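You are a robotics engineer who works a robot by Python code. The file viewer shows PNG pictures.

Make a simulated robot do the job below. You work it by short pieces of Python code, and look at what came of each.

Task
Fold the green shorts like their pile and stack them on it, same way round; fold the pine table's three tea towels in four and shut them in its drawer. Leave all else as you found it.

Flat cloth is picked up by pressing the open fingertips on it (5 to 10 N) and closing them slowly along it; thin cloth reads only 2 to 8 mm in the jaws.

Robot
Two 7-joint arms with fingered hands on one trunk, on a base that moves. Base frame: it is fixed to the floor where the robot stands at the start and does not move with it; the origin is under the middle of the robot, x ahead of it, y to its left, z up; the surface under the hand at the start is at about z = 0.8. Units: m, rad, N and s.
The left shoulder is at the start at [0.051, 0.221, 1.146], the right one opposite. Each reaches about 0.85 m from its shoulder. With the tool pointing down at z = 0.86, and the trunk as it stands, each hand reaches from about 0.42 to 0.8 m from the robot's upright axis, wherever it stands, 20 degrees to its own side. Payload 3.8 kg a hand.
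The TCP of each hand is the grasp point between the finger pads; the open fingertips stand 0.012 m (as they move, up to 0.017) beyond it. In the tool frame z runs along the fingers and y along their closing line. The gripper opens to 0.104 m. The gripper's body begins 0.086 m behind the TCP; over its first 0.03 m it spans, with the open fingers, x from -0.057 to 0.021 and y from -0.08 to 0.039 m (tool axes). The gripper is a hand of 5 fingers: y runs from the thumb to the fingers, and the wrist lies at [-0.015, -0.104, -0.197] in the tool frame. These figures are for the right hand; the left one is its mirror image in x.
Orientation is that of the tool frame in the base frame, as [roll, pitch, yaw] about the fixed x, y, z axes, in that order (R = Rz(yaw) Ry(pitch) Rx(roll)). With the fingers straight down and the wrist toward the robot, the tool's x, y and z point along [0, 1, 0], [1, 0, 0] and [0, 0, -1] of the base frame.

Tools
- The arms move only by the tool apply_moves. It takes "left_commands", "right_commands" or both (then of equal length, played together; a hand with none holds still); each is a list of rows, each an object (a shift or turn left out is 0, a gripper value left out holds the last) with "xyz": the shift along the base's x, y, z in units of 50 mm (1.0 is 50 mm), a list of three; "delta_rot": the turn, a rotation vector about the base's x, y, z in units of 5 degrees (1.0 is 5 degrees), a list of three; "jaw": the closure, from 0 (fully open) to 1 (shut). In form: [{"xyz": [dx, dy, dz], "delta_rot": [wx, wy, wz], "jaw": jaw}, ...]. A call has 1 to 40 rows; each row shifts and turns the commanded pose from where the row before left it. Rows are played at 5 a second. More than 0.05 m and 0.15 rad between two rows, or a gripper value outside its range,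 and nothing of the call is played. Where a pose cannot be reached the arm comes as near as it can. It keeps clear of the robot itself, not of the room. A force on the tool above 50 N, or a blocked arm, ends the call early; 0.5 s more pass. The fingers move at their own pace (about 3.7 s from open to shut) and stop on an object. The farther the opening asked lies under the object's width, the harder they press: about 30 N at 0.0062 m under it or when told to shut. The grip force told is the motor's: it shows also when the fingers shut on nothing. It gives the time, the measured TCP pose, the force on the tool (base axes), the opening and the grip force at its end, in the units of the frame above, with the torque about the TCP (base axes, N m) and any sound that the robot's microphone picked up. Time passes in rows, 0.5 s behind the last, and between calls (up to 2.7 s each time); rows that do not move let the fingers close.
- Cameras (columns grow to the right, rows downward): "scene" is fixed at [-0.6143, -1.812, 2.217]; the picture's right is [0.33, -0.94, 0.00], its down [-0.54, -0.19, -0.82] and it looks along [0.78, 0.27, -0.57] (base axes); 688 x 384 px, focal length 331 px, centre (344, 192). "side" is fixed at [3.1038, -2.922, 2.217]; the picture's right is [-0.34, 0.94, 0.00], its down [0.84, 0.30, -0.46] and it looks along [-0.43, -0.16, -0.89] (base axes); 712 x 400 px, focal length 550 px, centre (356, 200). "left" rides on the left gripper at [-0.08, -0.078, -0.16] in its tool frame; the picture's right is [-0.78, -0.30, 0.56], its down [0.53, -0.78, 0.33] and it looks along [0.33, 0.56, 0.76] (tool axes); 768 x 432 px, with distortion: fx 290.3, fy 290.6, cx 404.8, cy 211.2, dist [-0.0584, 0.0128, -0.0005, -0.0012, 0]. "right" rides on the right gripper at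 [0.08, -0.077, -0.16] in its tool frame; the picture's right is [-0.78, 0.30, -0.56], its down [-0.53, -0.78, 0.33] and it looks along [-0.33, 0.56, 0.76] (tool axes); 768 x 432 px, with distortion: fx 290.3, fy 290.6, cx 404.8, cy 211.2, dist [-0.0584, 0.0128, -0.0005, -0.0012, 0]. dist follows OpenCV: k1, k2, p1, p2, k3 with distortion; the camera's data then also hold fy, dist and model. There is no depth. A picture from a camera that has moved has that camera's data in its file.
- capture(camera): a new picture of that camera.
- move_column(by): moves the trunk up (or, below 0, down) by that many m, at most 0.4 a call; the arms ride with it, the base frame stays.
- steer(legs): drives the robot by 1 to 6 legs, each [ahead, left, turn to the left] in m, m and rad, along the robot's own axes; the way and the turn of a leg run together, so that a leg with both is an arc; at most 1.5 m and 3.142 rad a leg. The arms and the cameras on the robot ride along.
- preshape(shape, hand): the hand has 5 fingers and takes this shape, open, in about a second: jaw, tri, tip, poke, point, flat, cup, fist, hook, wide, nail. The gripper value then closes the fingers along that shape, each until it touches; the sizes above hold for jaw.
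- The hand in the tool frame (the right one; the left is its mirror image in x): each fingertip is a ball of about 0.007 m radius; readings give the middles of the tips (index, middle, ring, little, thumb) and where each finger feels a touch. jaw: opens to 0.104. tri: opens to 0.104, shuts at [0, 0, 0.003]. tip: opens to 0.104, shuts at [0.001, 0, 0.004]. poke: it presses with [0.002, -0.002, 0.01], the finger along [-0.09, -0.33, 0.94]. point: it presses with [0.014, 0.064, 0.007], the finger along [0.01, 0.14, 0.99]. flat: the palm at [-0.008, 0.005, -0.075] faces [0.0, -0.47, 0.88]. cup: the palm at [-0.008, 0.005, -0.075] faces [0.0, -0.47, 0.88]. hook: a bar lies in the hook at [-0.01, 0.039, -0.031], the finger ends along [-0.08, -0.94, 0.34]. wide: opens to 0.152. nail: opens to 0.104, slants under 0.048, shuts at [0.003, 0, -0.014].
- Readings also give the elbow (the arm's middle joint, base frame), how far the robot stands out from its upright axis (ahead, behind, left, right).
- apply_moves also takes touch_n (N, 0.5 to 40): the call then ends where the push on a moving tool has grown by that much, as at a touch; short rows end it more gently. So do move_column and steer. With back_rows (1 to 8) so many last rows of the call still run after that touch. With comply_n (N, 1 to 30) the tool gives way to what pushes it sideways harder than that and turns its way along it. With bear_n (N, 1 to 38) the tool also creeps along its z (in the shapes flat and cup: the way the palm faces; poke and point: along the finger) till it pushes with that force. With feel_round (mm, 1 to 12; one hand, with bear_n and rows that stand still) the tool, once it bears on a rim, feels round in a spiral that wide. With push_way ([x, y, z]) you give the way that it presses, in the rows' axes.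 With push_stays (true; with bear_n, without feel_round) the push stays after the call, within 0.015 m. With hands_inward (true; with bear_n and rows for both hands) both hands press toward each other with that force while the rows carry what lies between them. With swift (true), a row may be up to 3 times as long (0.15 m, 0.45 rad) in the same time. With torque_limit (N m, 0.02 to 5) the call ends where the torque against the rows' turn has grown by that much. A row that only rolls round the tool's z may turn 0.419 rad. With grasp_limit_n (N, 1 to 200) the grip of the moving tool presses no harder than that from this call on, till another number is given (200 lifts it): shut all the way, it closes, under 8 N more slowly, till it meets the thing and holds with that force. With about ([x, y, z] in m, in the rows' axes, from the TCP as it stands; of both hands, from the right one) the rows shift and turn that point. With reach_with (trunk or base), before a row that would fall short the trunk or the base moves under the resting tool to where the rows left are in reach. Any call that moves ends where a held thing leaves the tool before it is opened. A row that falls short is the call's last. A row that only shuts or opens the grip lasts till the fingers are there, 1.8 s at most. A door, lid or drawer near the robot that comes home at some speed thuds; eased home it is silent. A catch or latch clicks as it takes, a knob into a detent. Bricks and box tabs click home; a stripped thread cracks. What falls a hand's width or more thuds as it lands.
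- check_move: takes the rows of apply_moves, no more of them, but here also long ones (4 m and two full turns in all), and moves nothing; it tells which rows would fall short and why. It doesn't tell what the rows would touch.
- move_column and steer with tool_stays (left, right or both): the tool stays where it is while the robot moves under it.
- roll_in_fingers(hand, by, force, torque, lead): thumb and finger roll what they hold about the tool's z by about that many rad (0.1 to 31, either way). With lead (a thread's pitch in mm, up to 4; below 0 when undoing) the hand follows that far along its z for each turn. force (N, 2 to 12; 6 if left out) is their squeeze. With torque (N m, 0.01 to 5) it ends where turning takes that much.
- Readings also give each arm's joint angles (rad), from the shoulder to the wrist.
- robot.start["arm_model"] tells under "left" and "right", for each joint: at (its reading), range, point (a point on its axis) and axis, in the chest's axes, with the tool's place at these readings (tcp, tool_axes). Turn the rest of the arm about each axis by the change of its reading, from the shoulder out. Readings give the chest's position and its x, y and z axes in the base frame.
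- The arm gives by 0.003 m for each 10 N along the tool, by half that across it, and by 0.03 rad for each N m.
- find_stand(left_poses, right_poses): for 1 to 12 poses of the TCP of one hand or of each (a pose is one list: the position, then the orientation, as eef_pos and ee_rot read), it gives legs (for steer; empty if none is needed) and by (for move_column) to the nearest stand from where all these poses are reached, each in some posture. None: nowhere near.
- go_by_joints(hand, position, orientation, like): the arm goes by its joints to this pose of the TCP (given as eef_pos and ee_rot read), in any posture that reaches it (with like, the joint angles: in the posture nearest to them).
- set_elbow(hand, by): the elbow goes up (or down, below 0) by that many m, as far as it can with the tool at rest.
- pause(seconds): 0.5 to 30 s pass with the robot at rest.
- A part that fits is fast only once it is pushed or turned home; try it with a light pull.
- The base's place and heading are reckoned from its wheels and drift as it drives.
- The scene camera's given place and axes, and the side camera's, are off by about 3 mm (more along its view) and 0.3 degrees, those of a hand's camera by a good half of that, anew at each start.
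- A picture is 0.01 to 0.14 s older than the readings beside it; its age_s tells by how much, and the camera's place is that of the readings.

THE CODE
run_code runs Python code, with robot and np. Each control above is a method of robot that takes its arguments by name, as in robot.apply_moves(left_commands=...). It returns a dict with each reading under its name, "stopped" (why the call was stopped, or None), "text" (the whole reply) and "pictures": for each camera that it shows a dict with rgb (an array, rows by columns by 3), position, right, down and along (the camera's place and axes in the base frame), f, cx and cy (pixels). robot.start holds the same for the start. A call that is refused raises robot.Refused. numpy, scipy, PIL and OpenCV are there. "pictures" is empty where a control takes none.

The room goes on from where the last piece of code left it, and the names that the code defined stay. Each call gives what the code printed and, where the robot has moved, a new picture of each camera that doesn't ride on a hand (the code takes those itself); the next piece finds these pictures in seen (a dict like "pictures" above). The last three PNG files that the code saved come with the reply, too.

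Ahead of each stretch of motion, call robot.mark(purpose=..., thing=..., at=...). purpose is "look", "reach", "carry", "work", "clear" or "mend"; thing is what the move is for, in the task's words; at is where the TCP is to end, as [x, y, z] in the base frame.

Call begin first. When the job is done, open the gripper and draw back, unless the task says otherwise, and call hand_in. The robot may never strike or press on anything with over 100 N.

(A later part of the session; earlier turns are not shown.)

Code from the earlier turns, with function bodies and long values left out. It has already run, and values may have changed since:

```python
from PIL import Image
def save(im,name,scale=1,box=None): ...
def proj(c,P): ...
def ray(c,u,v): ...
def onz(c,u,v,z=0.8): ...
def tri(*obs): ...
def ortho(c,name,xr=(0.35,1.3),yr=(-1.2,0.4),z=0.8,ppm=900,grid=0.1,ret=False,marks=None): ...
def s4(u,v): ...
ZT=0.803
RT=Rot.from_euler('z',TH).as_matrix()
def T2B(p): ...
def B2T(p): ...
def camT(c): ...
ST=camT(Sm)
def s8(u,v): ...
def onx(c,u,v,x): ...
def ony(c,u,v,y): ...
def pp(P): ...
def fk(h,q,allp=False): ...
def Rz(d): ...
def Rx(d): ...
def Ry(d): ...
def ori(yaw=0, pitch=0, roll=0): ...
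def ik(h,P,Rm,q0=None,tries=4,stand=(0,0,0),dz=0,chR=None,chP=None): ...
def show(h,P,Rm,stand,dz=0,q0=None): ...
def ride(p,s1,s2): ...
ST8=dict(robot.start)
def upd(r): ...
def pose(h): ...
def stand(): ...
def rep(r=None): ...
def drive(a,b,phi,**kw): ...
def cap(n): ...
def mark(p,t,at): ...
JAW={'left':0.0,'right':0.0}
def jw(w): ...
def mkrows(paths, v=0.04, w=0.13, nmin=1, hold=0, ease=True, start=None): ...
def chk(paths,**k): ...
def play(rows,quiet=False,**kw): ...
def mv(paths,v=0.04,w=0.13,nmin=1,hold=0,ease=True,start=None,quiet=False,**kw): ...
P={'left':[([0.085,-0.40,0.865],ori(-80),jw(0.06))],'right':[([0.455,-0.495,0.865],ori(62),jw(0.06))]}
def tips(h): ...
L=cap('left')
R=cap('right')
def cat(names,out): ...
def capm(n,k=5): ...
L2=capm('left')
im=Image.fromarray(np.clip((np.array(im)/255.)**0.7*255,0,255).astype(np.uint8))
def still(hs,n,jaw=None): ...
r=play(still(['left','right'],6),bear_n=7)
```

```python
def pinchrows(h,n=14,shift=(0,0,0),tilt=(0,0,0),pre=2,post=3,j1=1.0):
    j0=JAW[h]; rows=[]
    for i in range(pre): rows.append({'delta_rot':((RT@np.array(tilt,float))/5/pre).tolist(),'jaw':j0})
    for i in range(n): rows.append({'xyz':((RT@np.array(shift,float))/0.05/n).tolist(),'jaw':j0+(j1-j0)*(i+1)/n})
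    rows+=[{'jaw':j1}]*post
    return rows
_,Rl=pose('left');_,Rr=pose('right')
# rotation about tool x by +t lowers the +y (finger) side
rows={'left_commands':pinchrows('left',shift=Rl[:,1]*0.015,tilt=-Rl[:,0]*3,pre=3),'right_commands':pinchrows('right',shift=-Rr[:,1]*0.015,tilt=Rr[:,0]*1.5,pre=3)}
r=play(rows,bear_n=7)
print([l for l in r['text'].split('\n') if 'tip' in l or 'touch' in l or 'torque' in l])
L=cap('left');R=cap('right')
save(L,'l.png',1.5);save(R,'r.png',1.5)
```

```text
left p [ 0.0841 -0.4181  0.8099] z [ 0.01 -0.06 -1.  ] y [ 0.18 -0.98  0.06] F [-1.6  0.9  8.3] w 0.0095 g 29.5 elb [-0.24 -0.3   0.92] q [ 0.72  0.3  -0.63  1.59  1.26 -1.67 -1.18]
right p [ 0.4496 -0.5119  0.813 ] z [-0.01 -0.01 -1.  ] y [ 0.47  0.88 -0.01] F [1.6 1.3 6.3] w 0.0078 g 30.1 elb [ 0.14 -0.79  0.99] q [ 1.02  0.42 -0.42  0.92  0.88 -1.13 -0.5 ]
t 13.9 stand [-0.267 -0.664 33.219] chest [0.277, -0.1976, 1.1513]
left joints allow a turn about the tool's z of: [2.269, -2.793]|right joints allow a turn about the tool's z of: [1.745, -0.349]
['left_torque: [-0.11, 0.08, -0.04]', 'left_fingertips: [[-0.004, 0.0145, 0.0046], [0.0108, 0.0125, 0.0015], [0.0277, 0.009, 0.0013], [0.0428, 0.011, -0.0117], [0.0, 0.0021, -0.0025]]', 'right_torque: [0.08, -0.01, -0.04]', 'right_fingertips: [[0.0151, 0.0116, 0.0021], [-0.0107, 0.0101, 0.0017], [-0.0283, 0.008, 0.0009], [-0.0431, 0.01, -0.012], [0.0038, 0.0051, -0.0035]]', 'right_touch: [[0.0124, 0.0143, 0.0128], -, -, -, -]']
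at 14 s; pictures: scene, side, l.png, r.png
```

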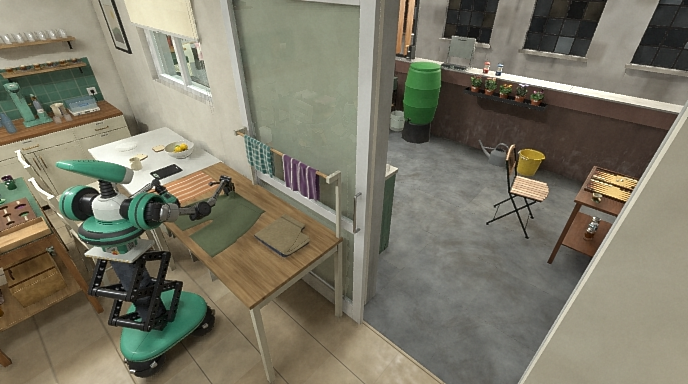

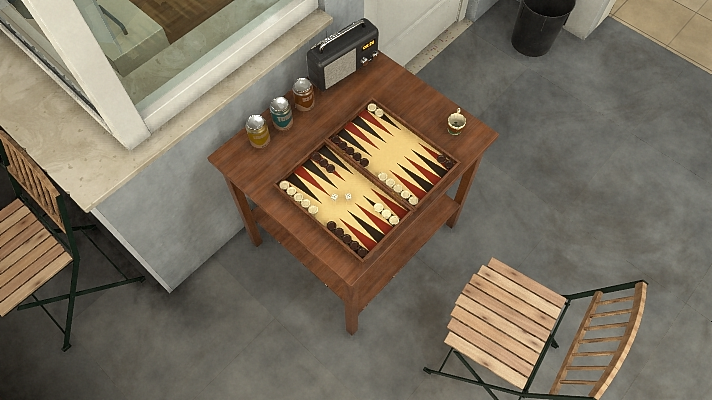

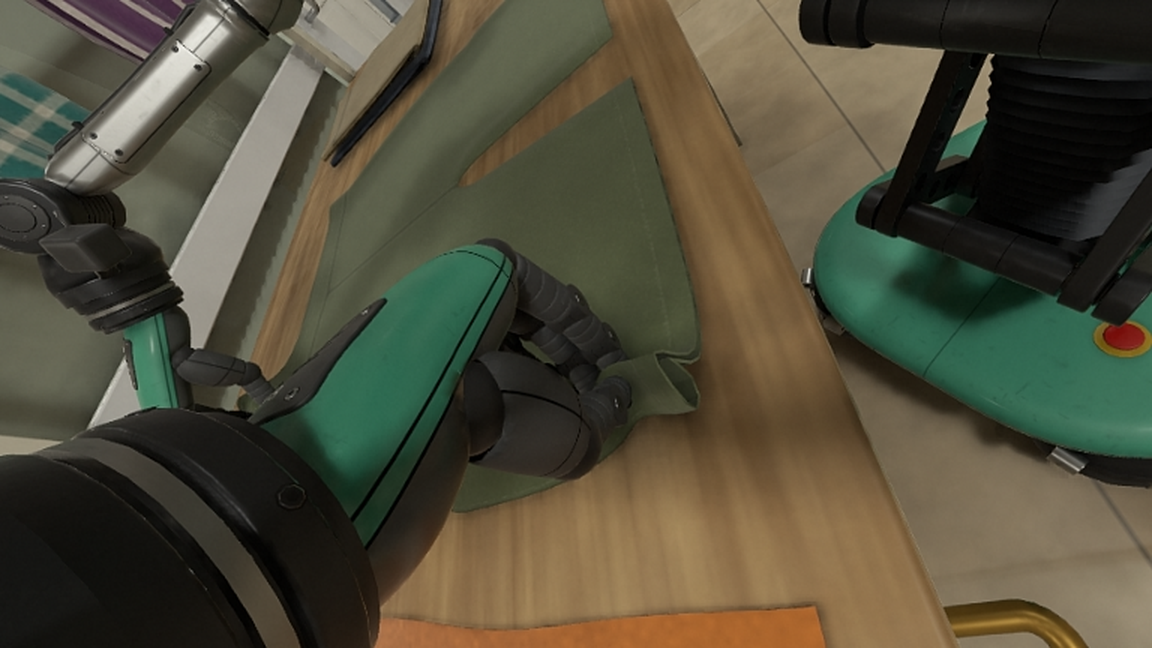

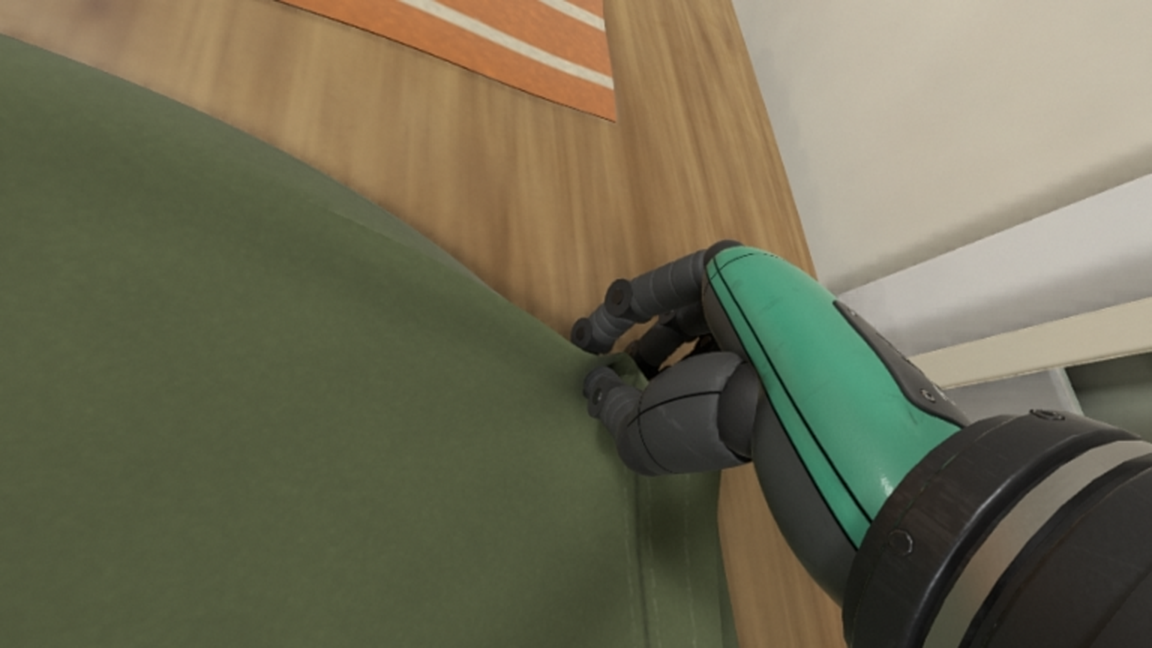

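```python
print('scissor bar end',tri((L2,803/1.5,35/1.5),(L,803/1.5,15/1.5)),'lower',tri((L2,848/1.5,200/1.5),(L,860/1.5,205/1.5)))
mark('work','green shorts',[0.085,-0.95,0.84])
P={'left':[([0.086,-0.432,0.87],None,None),([0.095,-0.505,0.955],ori(-86),None)],'right':[([0.452,-0.517,0.845],None,None),([0.458,-0.548,0.895],ori(62),None)]}
r=mv(P,v=0.025)
L=cap('left');R=cap('right')
save(L,'l.png',1.5);save(R,'r.png',1.5)
S=cap('scene');save(S,'a.png',5,(130,140,330,290))
```

```text
scissor bar end (array([-0.091 , -0.7266,  0.7097]), [0.0013947716681032328, 0.0013947716681031656]) lower (array([-0.0873, -0.6924,  0.4718]), [0.00044392612230457855, 0.00044392612230453334])
left p [ 0.0956 -0.505   0.9519] z [ 0.  0. -1.] y [ 0.07 -1.   -0.  ] F [ 0.2 -0.  -0.3] w 0.0068 g 30.2 elb [-0.16 -0.28  1.  ] q [ 1.13  0.23 -0.88  1.7   1.5  -1.68 -0.81]
right p [ 0.4569 -0.5488  0.8896] z [-0.   -0.02 -1.  ] y [ 0.46  0.89 -0.02] F [-0.3 -0.1 -0.3] w 0.0054 g 30.3 elb [ 0.15 -0.82  1.01] q [ 1.06  0.53 -0.37  1.08  0.92 -1.31 -0.46]
t 16.7 stand [-0.267 -0.664 33.219] chest [0.2782, -0.1978, 1.1516]
left joints allow a turn about the tool's z of: [2.269, -3.84]|right joints allow a turn about the tool's z of: [2.094, -0.524]
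at 17 s; pictures: scene, side, l.png, r.png, a.png
```

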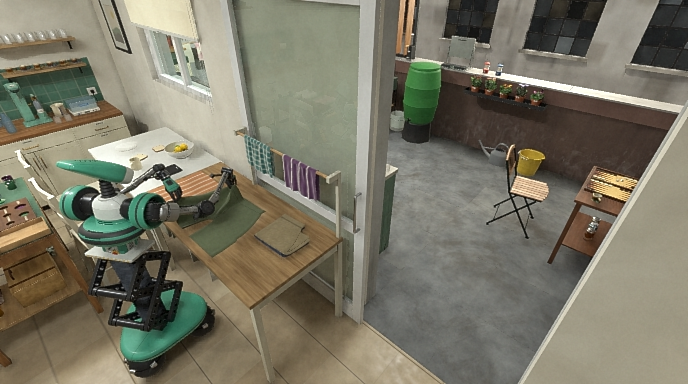

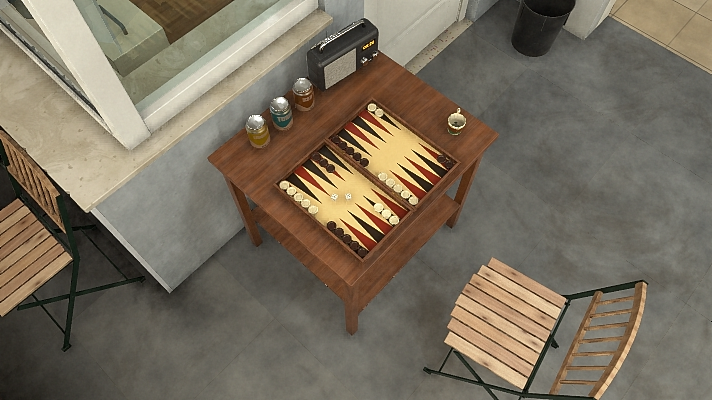

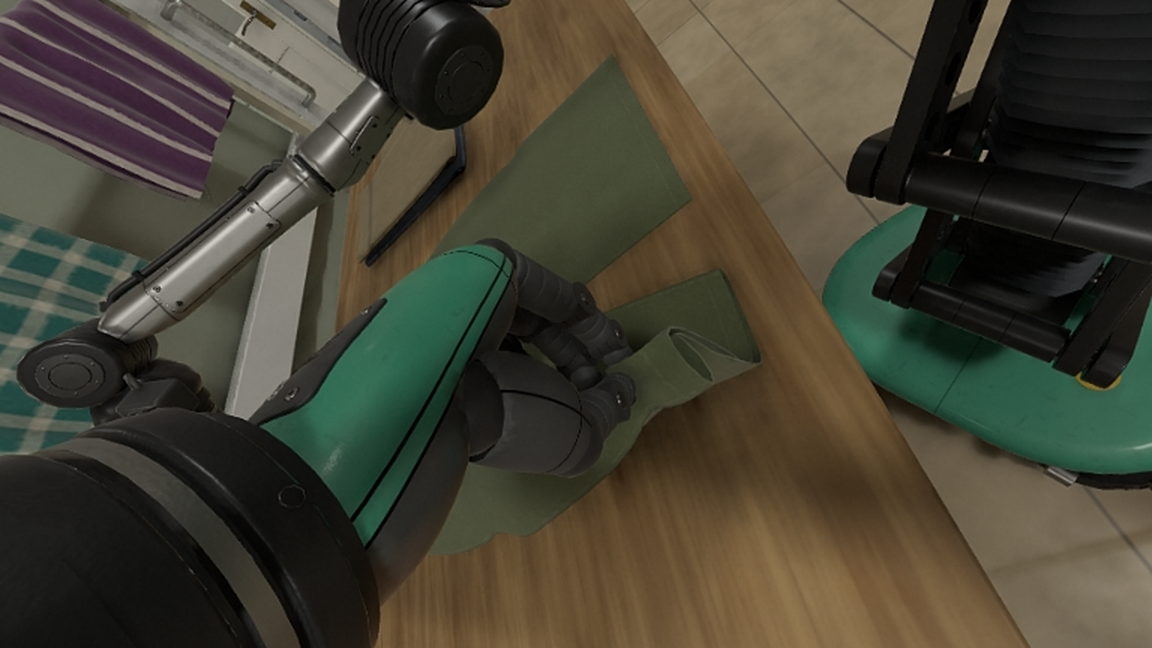

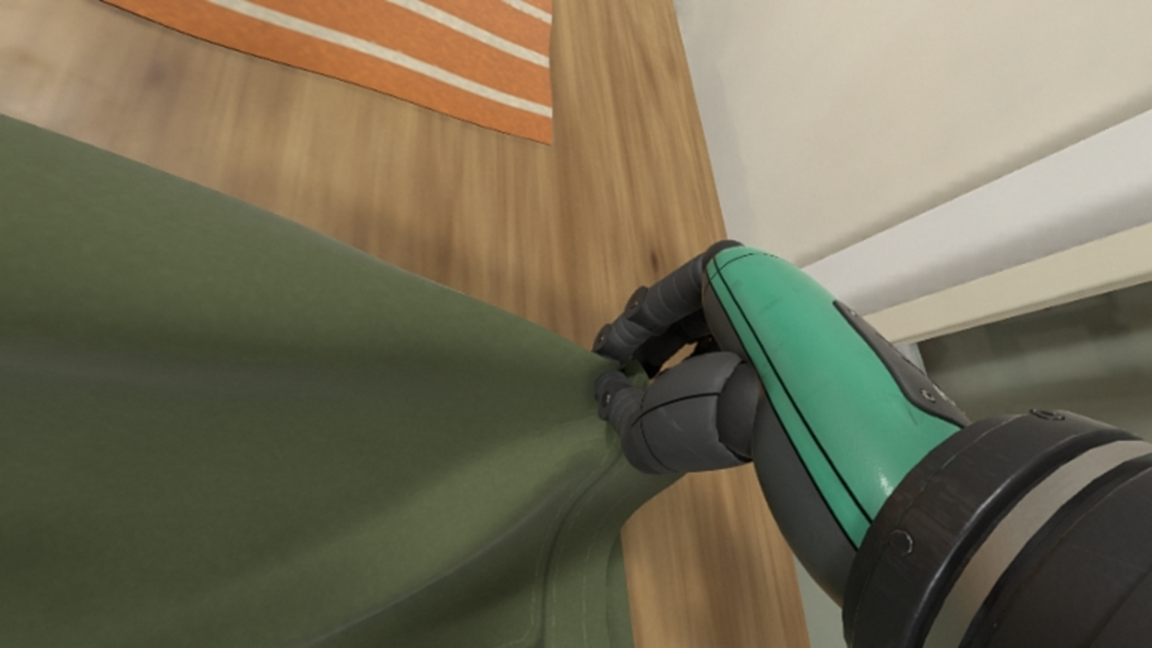

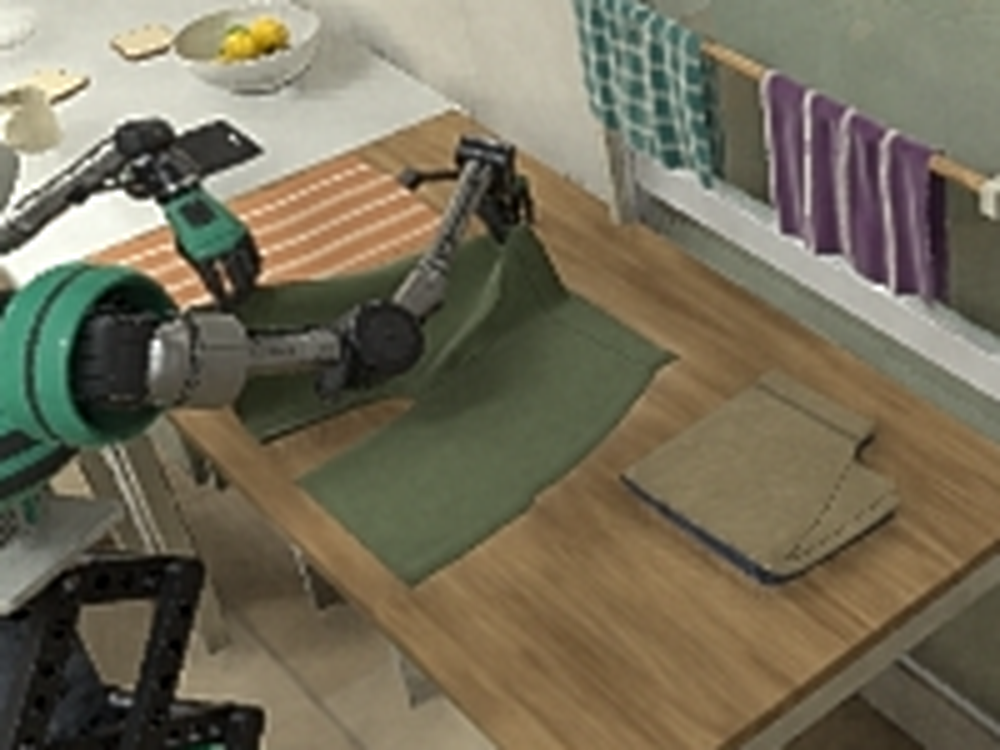

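```python
r=drive(-0.262,-1.04,43)
L=cap('left');R=cap('right')
save(L,'l.png',1.5);save(R,'r.png',1.5)
S=cap('scene');save(S,'a.png',5,(130,140,330,290))
```

```text
left p [ 0.0677 -0.8258  0.9516] z [ 0.  0. -1.] y [ 0.24 -0.97 -0.  ] F [ 0.6  0.1 -0.6] w 0.0068 g 30.4 elb [-0.23 -0.65  1.  ] q [ 1.12  0.23 -0.88  1.7   1.5  -1.68 -0.81]
right p [ 0.4312 -0.8064  0.8893] z [ 0.   -0.02 -1.  ] y [ 0.3   0.95 -0.02] F [-0.6  0.3 -0.4] w 0.0027 g 29.6 elb [ 0.18 -1.12  1.01] q [ 1.06  0.53 -0.37  1.08  0.92 -1.31 -0.46]
t 20.3 stand [-0.263 -1.048 43.533] chest [0.1317, -0.549, 1.1515]
at 20 s; pictures: scene, side, l.png, r.png, a.png
```

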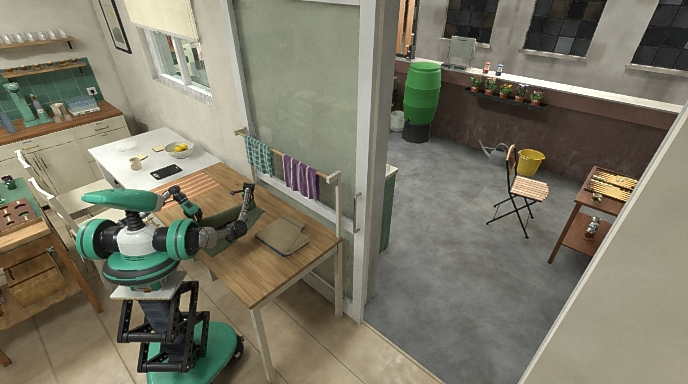

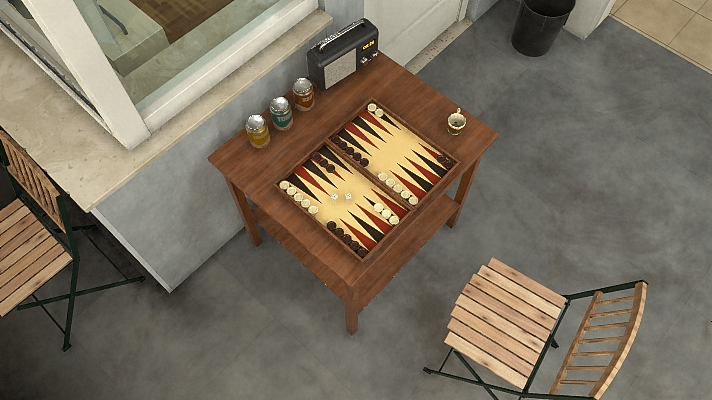

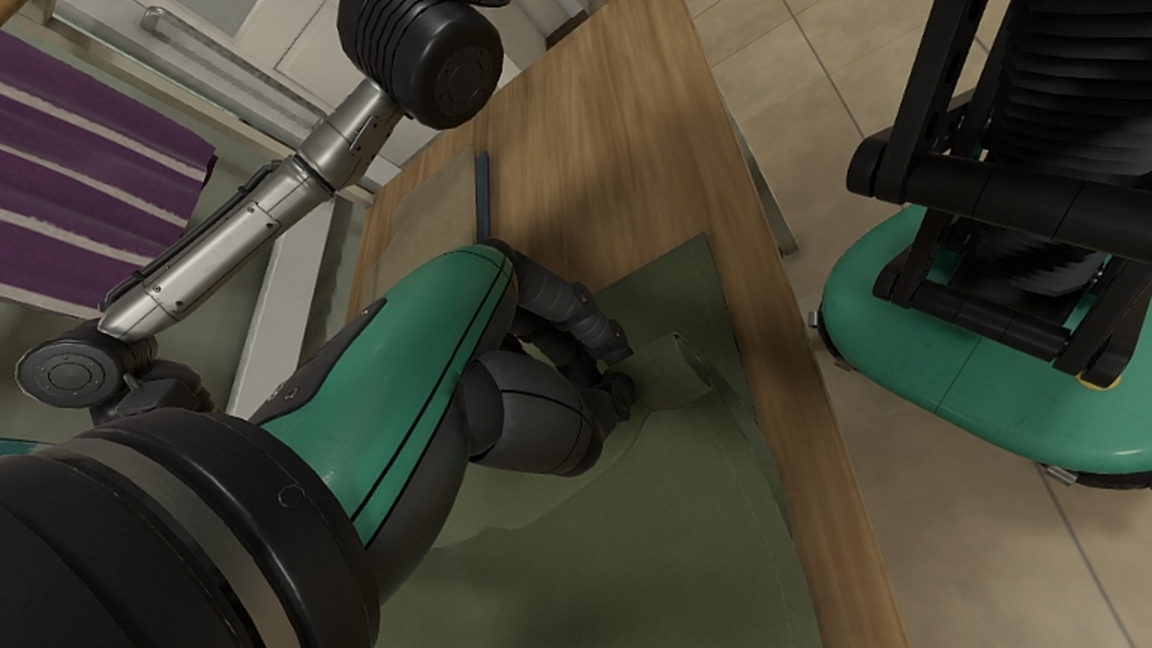

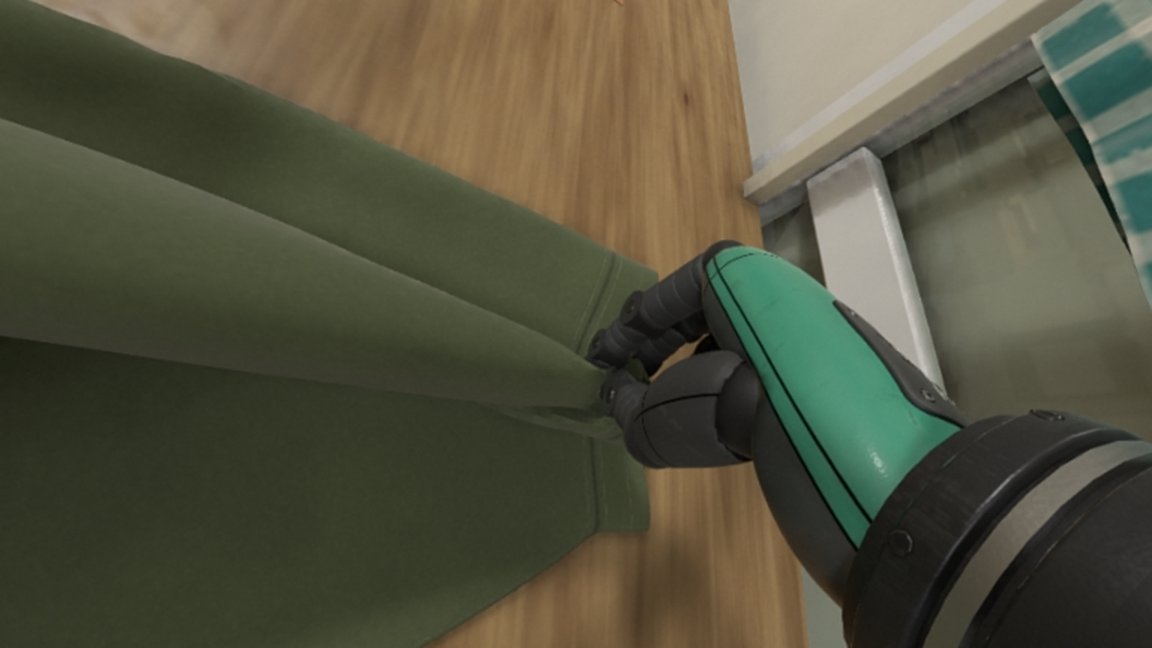

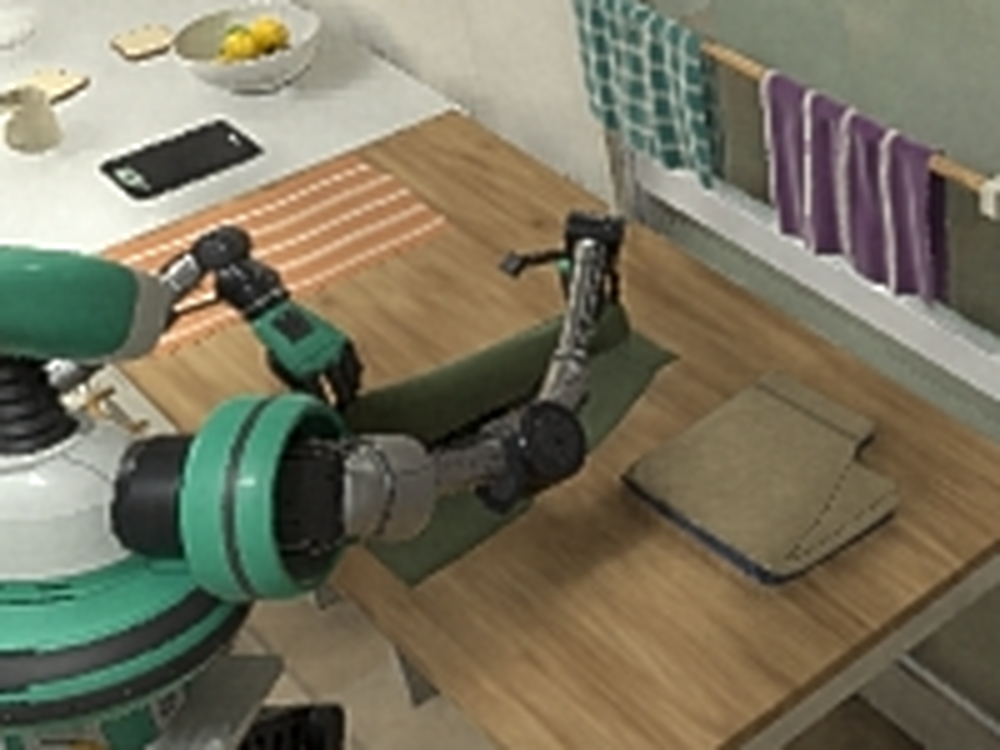

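```python
L=capm('left');R=capm('right')
def gam(n,g=0.7): 
    im=np.array(Image.open(n)); Image.fromarray((255*(im/255.)**g).astype(np.uint8)).save(n)
ortho(L,'a.png',(-0.05,0.65),(-1.15,-0.45),ZT,1000,0.05,marks=tips('left'))
ortho(R,'b.png',(-0.05,0.65),(-1.15,-0.45),ZT,1000,0.05,marks=tips('right'))
cat(['a.png','b.png'],'c.png');gam('c.png')
save(L,'l.png',3,(250,120,600,432));gam('l.png',0.6)
save(R,'r.png',3,(200,130,550,432));gam('r.png',0.6)
print(ST8['right_fingertips'],ST8['left_fingertips'])
```

```text
[[0.0075, 0.0105, 0.0036], [-0.012, 0.016, 0.0055], [-0.0275, 0.0069, 0.001], [-0.0426, 0.0073, -0.0118], [-0.0044, 0.0097, -0.0037]] [[-0.0065, 0.0148, 0.0034], [0.0114, 0.0113, 0.0036], [0.0284, 0.007, -0.0001], [0.0427, 0.0084, -0.0113], [-0.0021, 0.0031, -0.0022]]
at 20 s; pictures: c.png, l.png, r.png
```

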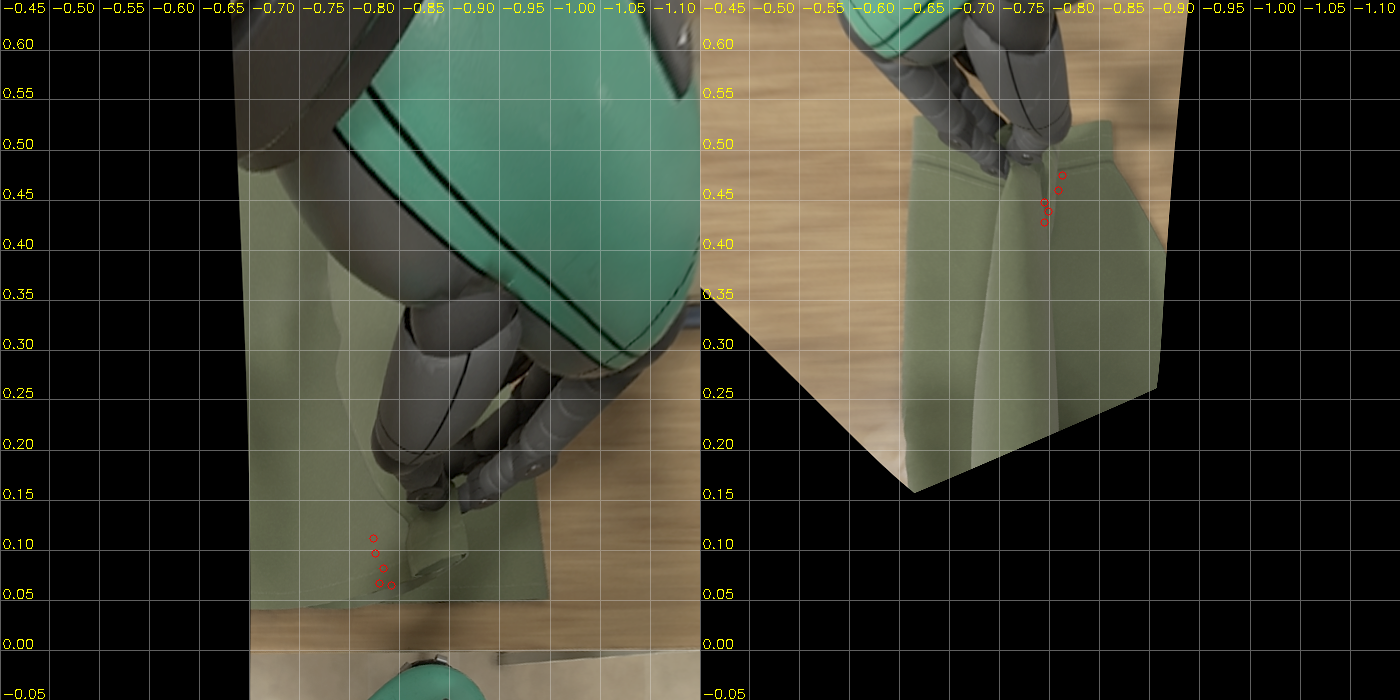

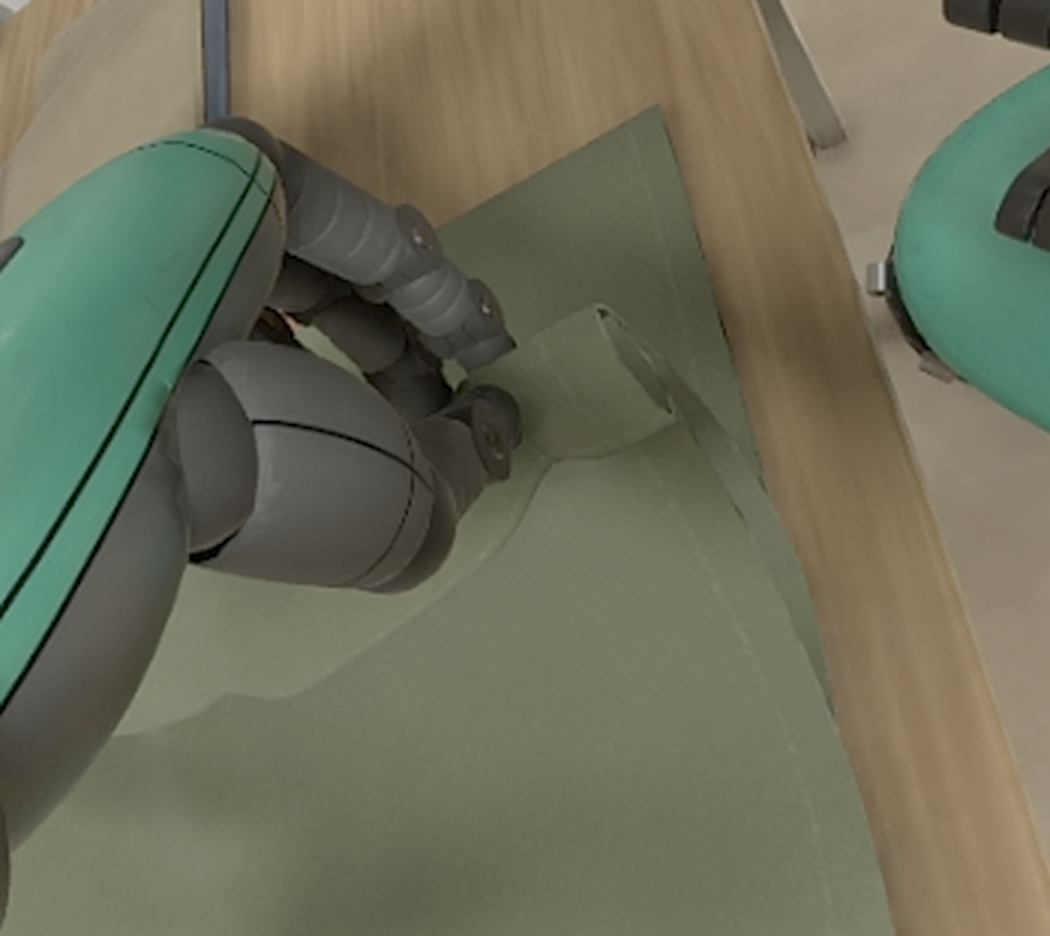

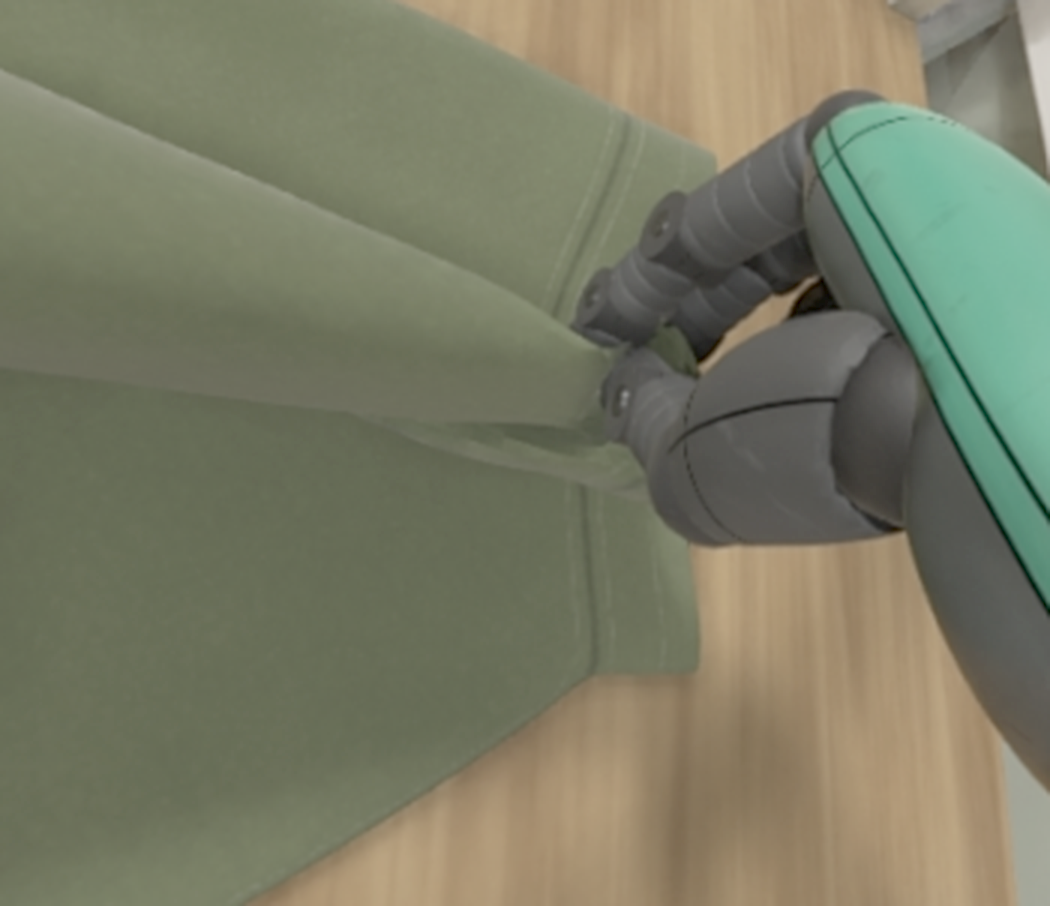

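```python
P={'left':[([0.085,-0.885,0.90],Rx(12)@ori(-80),None),([0.090,-0.922,0.836],Rx(25)@ori(-82),None)],'right':[([0.443,-0.828,0.87],Rx(15)@ori(82),None),([0.452,-0.842,0.836],Rx(30)@ori(90),None)]}
chk(P,v=0.025)
```

```text
8 rows; every row is in reach
left fingertips at the last pose, as now bent (base frame): [[0.488, -0.59, 0.826], [0.506, -0.591, 0.83], [0.522, -0.594, 0.835], [0.533, -0.604, 0.846], [0.494, -0.583, 0.837]]
right fingertips at the last pose, as now bent (base frame): [[0.859, -0.637, 0.838], [0.879, -0.639, 0.839], [0.89, -0.654, 0.839], [0.901, -0.666, 0.85], [0.867, -0.646, 0.845]]
at 20 s; pictures: scene, side
```

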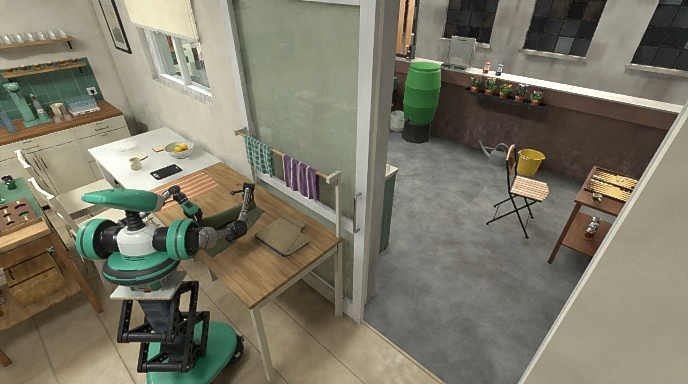

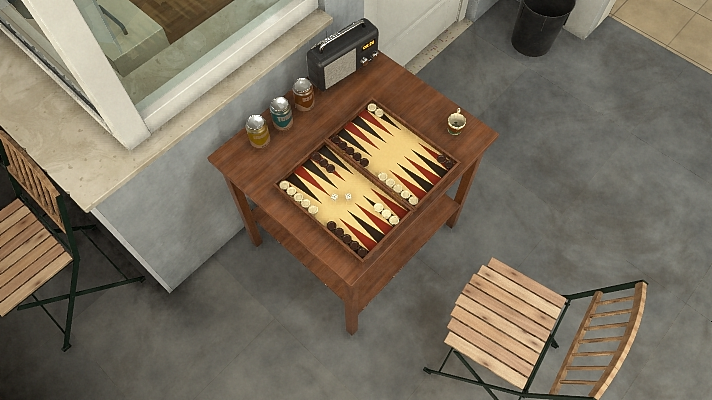

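```python
P['right'][-1]=([0.452,-0.842,0.832],Rx(30)@ori(96),None)
r=mv(P,v=0.025)
def look(xr=(-0.05,0.65),yr=(-1.15,-0.45),z=None,g=0.7,scbox=(130,140,330,290)):
    global L,R,S
    z=ZT if z is None else z
    L=capm('left',3);R=capm('right',3);S=capm('scene',3)
    ppm=int(min(500/(yr[1]-yr[0]),700/(xr[1]-xr[0])))
    ortho(L,'a.png',xr,yr,z,ppm,0.1,marks=tips('left'))
    ortho(R,'b.png',xr,yr,z,ppm,0.1,marks=tips('right'))
    ortho(S,'d.png',xr,yr,z,ppm,0.1)
    cat(['a.png','b.png','d.png'],'c.png');gam('c.png',g)
    save(L,'l.png',1.5);gam('l.png',g);save(R,'r.png',1.5);gam('r.png',g)
look()
```

```text
left p [ 0.0901 -0.9217  0.8364] z [ 0.    0.43 -0.9 ] y [ 0.14 -0.9  -0.42] F [ 0.2  0.1 -0.1] w 0.0068 g 29.6 elb [-0.16 -0.7   1.02] q [ 1.23 -0.04 -1.39  1.57  1.17 -1.55 -0.68]
right p [ 0.4518 -0.8424  0.8322] z [ 0.    0.5  -0.87] y [-0.1   0.86  0.49] F [-0.6 -0.2 -0.3] w 0.002 g 30.0 elb [ 0.17 -1.14  0.99] q [ 0.95  0.51 -0.02  0.67  1.52 -1.28 -1.53]
t 22.5 stand [-0.263 -1.048 43.533] chest [0.1317, -0.5491, 1.1512]
left joints allow a turn about the tool's z of: [0.873, -1.92]|right joints allow a turn about the tool's z of: [3.316, -0.175]
at 23 s; pictures: scene, side, c.png, l.png, r.png
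```

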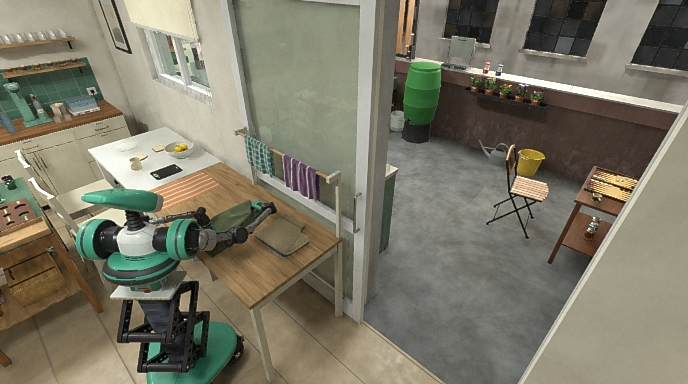

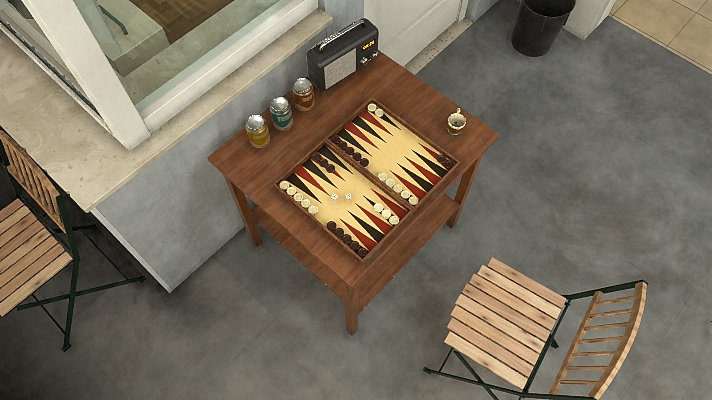

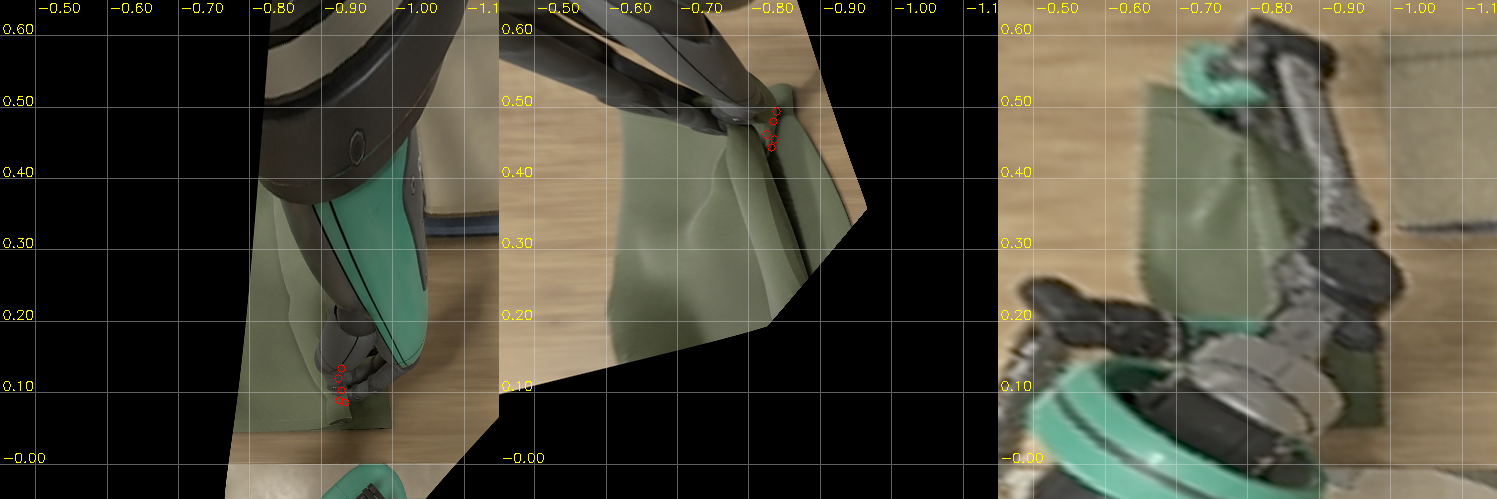

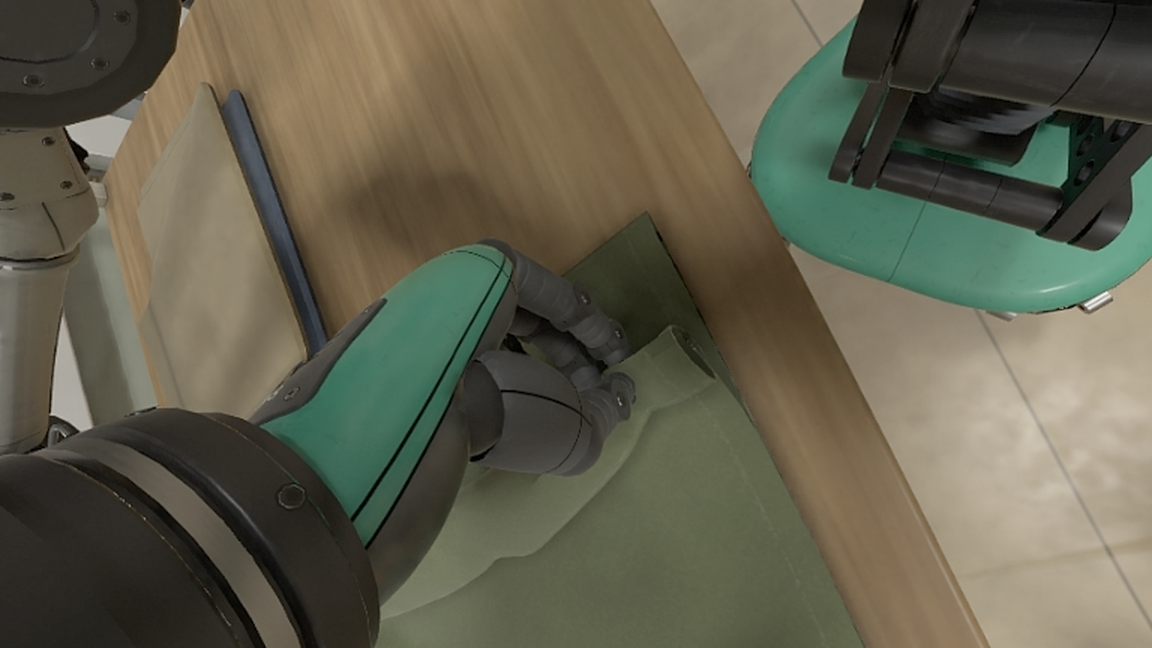

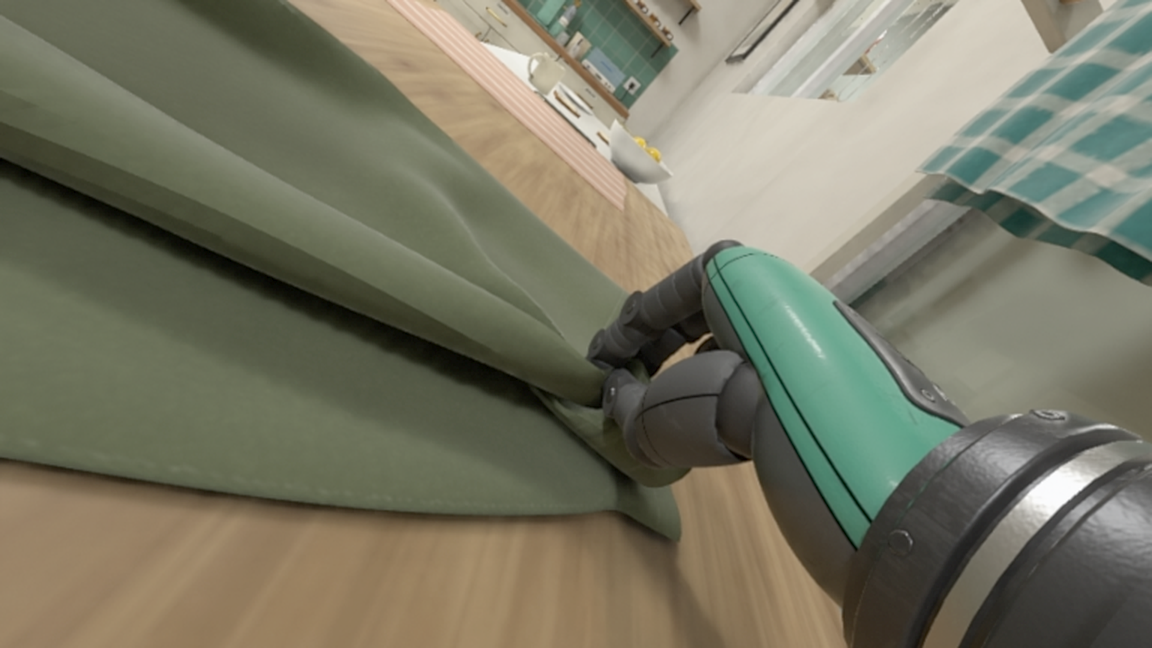

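```python
mark('clear','green shorts',[0.09,-0.97,0.87])
pl,_=pose('left');pr,_=pose('right')
r=mv({'left':[(pl+[0,-0.012,0.004],None,jw(0.05))],'right':[(pr+[0,-0.010,0.004],None,jw(0.05))]},nmin=9,ease=False,hold=1)
look()
```

```text
left p [ 0.0901 -0.9343  0.8399] z [ 0.    0.42 -0.91] y [ 0.14 -0.9  -0.42] F [-0.1 -0.   0. ] w 0.0476 g 0.0 elb [-0.15 -0.7   1.05] q [ 1.36 -0.06 -1.5   1.56  1.29 -1.44 -0.62]
right p [ 0.4524 -0.8523  0.8357] z [ 0.    0.5  -0.87] y [-0.1   0.86  0.49] F [ 0.3  0.1 -0.2] w 0.0483 g 0.0 elb [ 0.17 -1.15  0.99] q [ 0.92  0.53 -0.01  0.7   1.53 -1.29 -1.52]
t 24.9 stand [-0.263 -1.048 43.533] chest [0.1314, -0.5493, 1.1521]
left joints allow a turn about the tool's z of: [0.873, -1.92]|right joints allow a turn about the tool's z of: [3.316, -0.175]
at 25 s; pictures: scene, side, c.png, l.png, r.png
```

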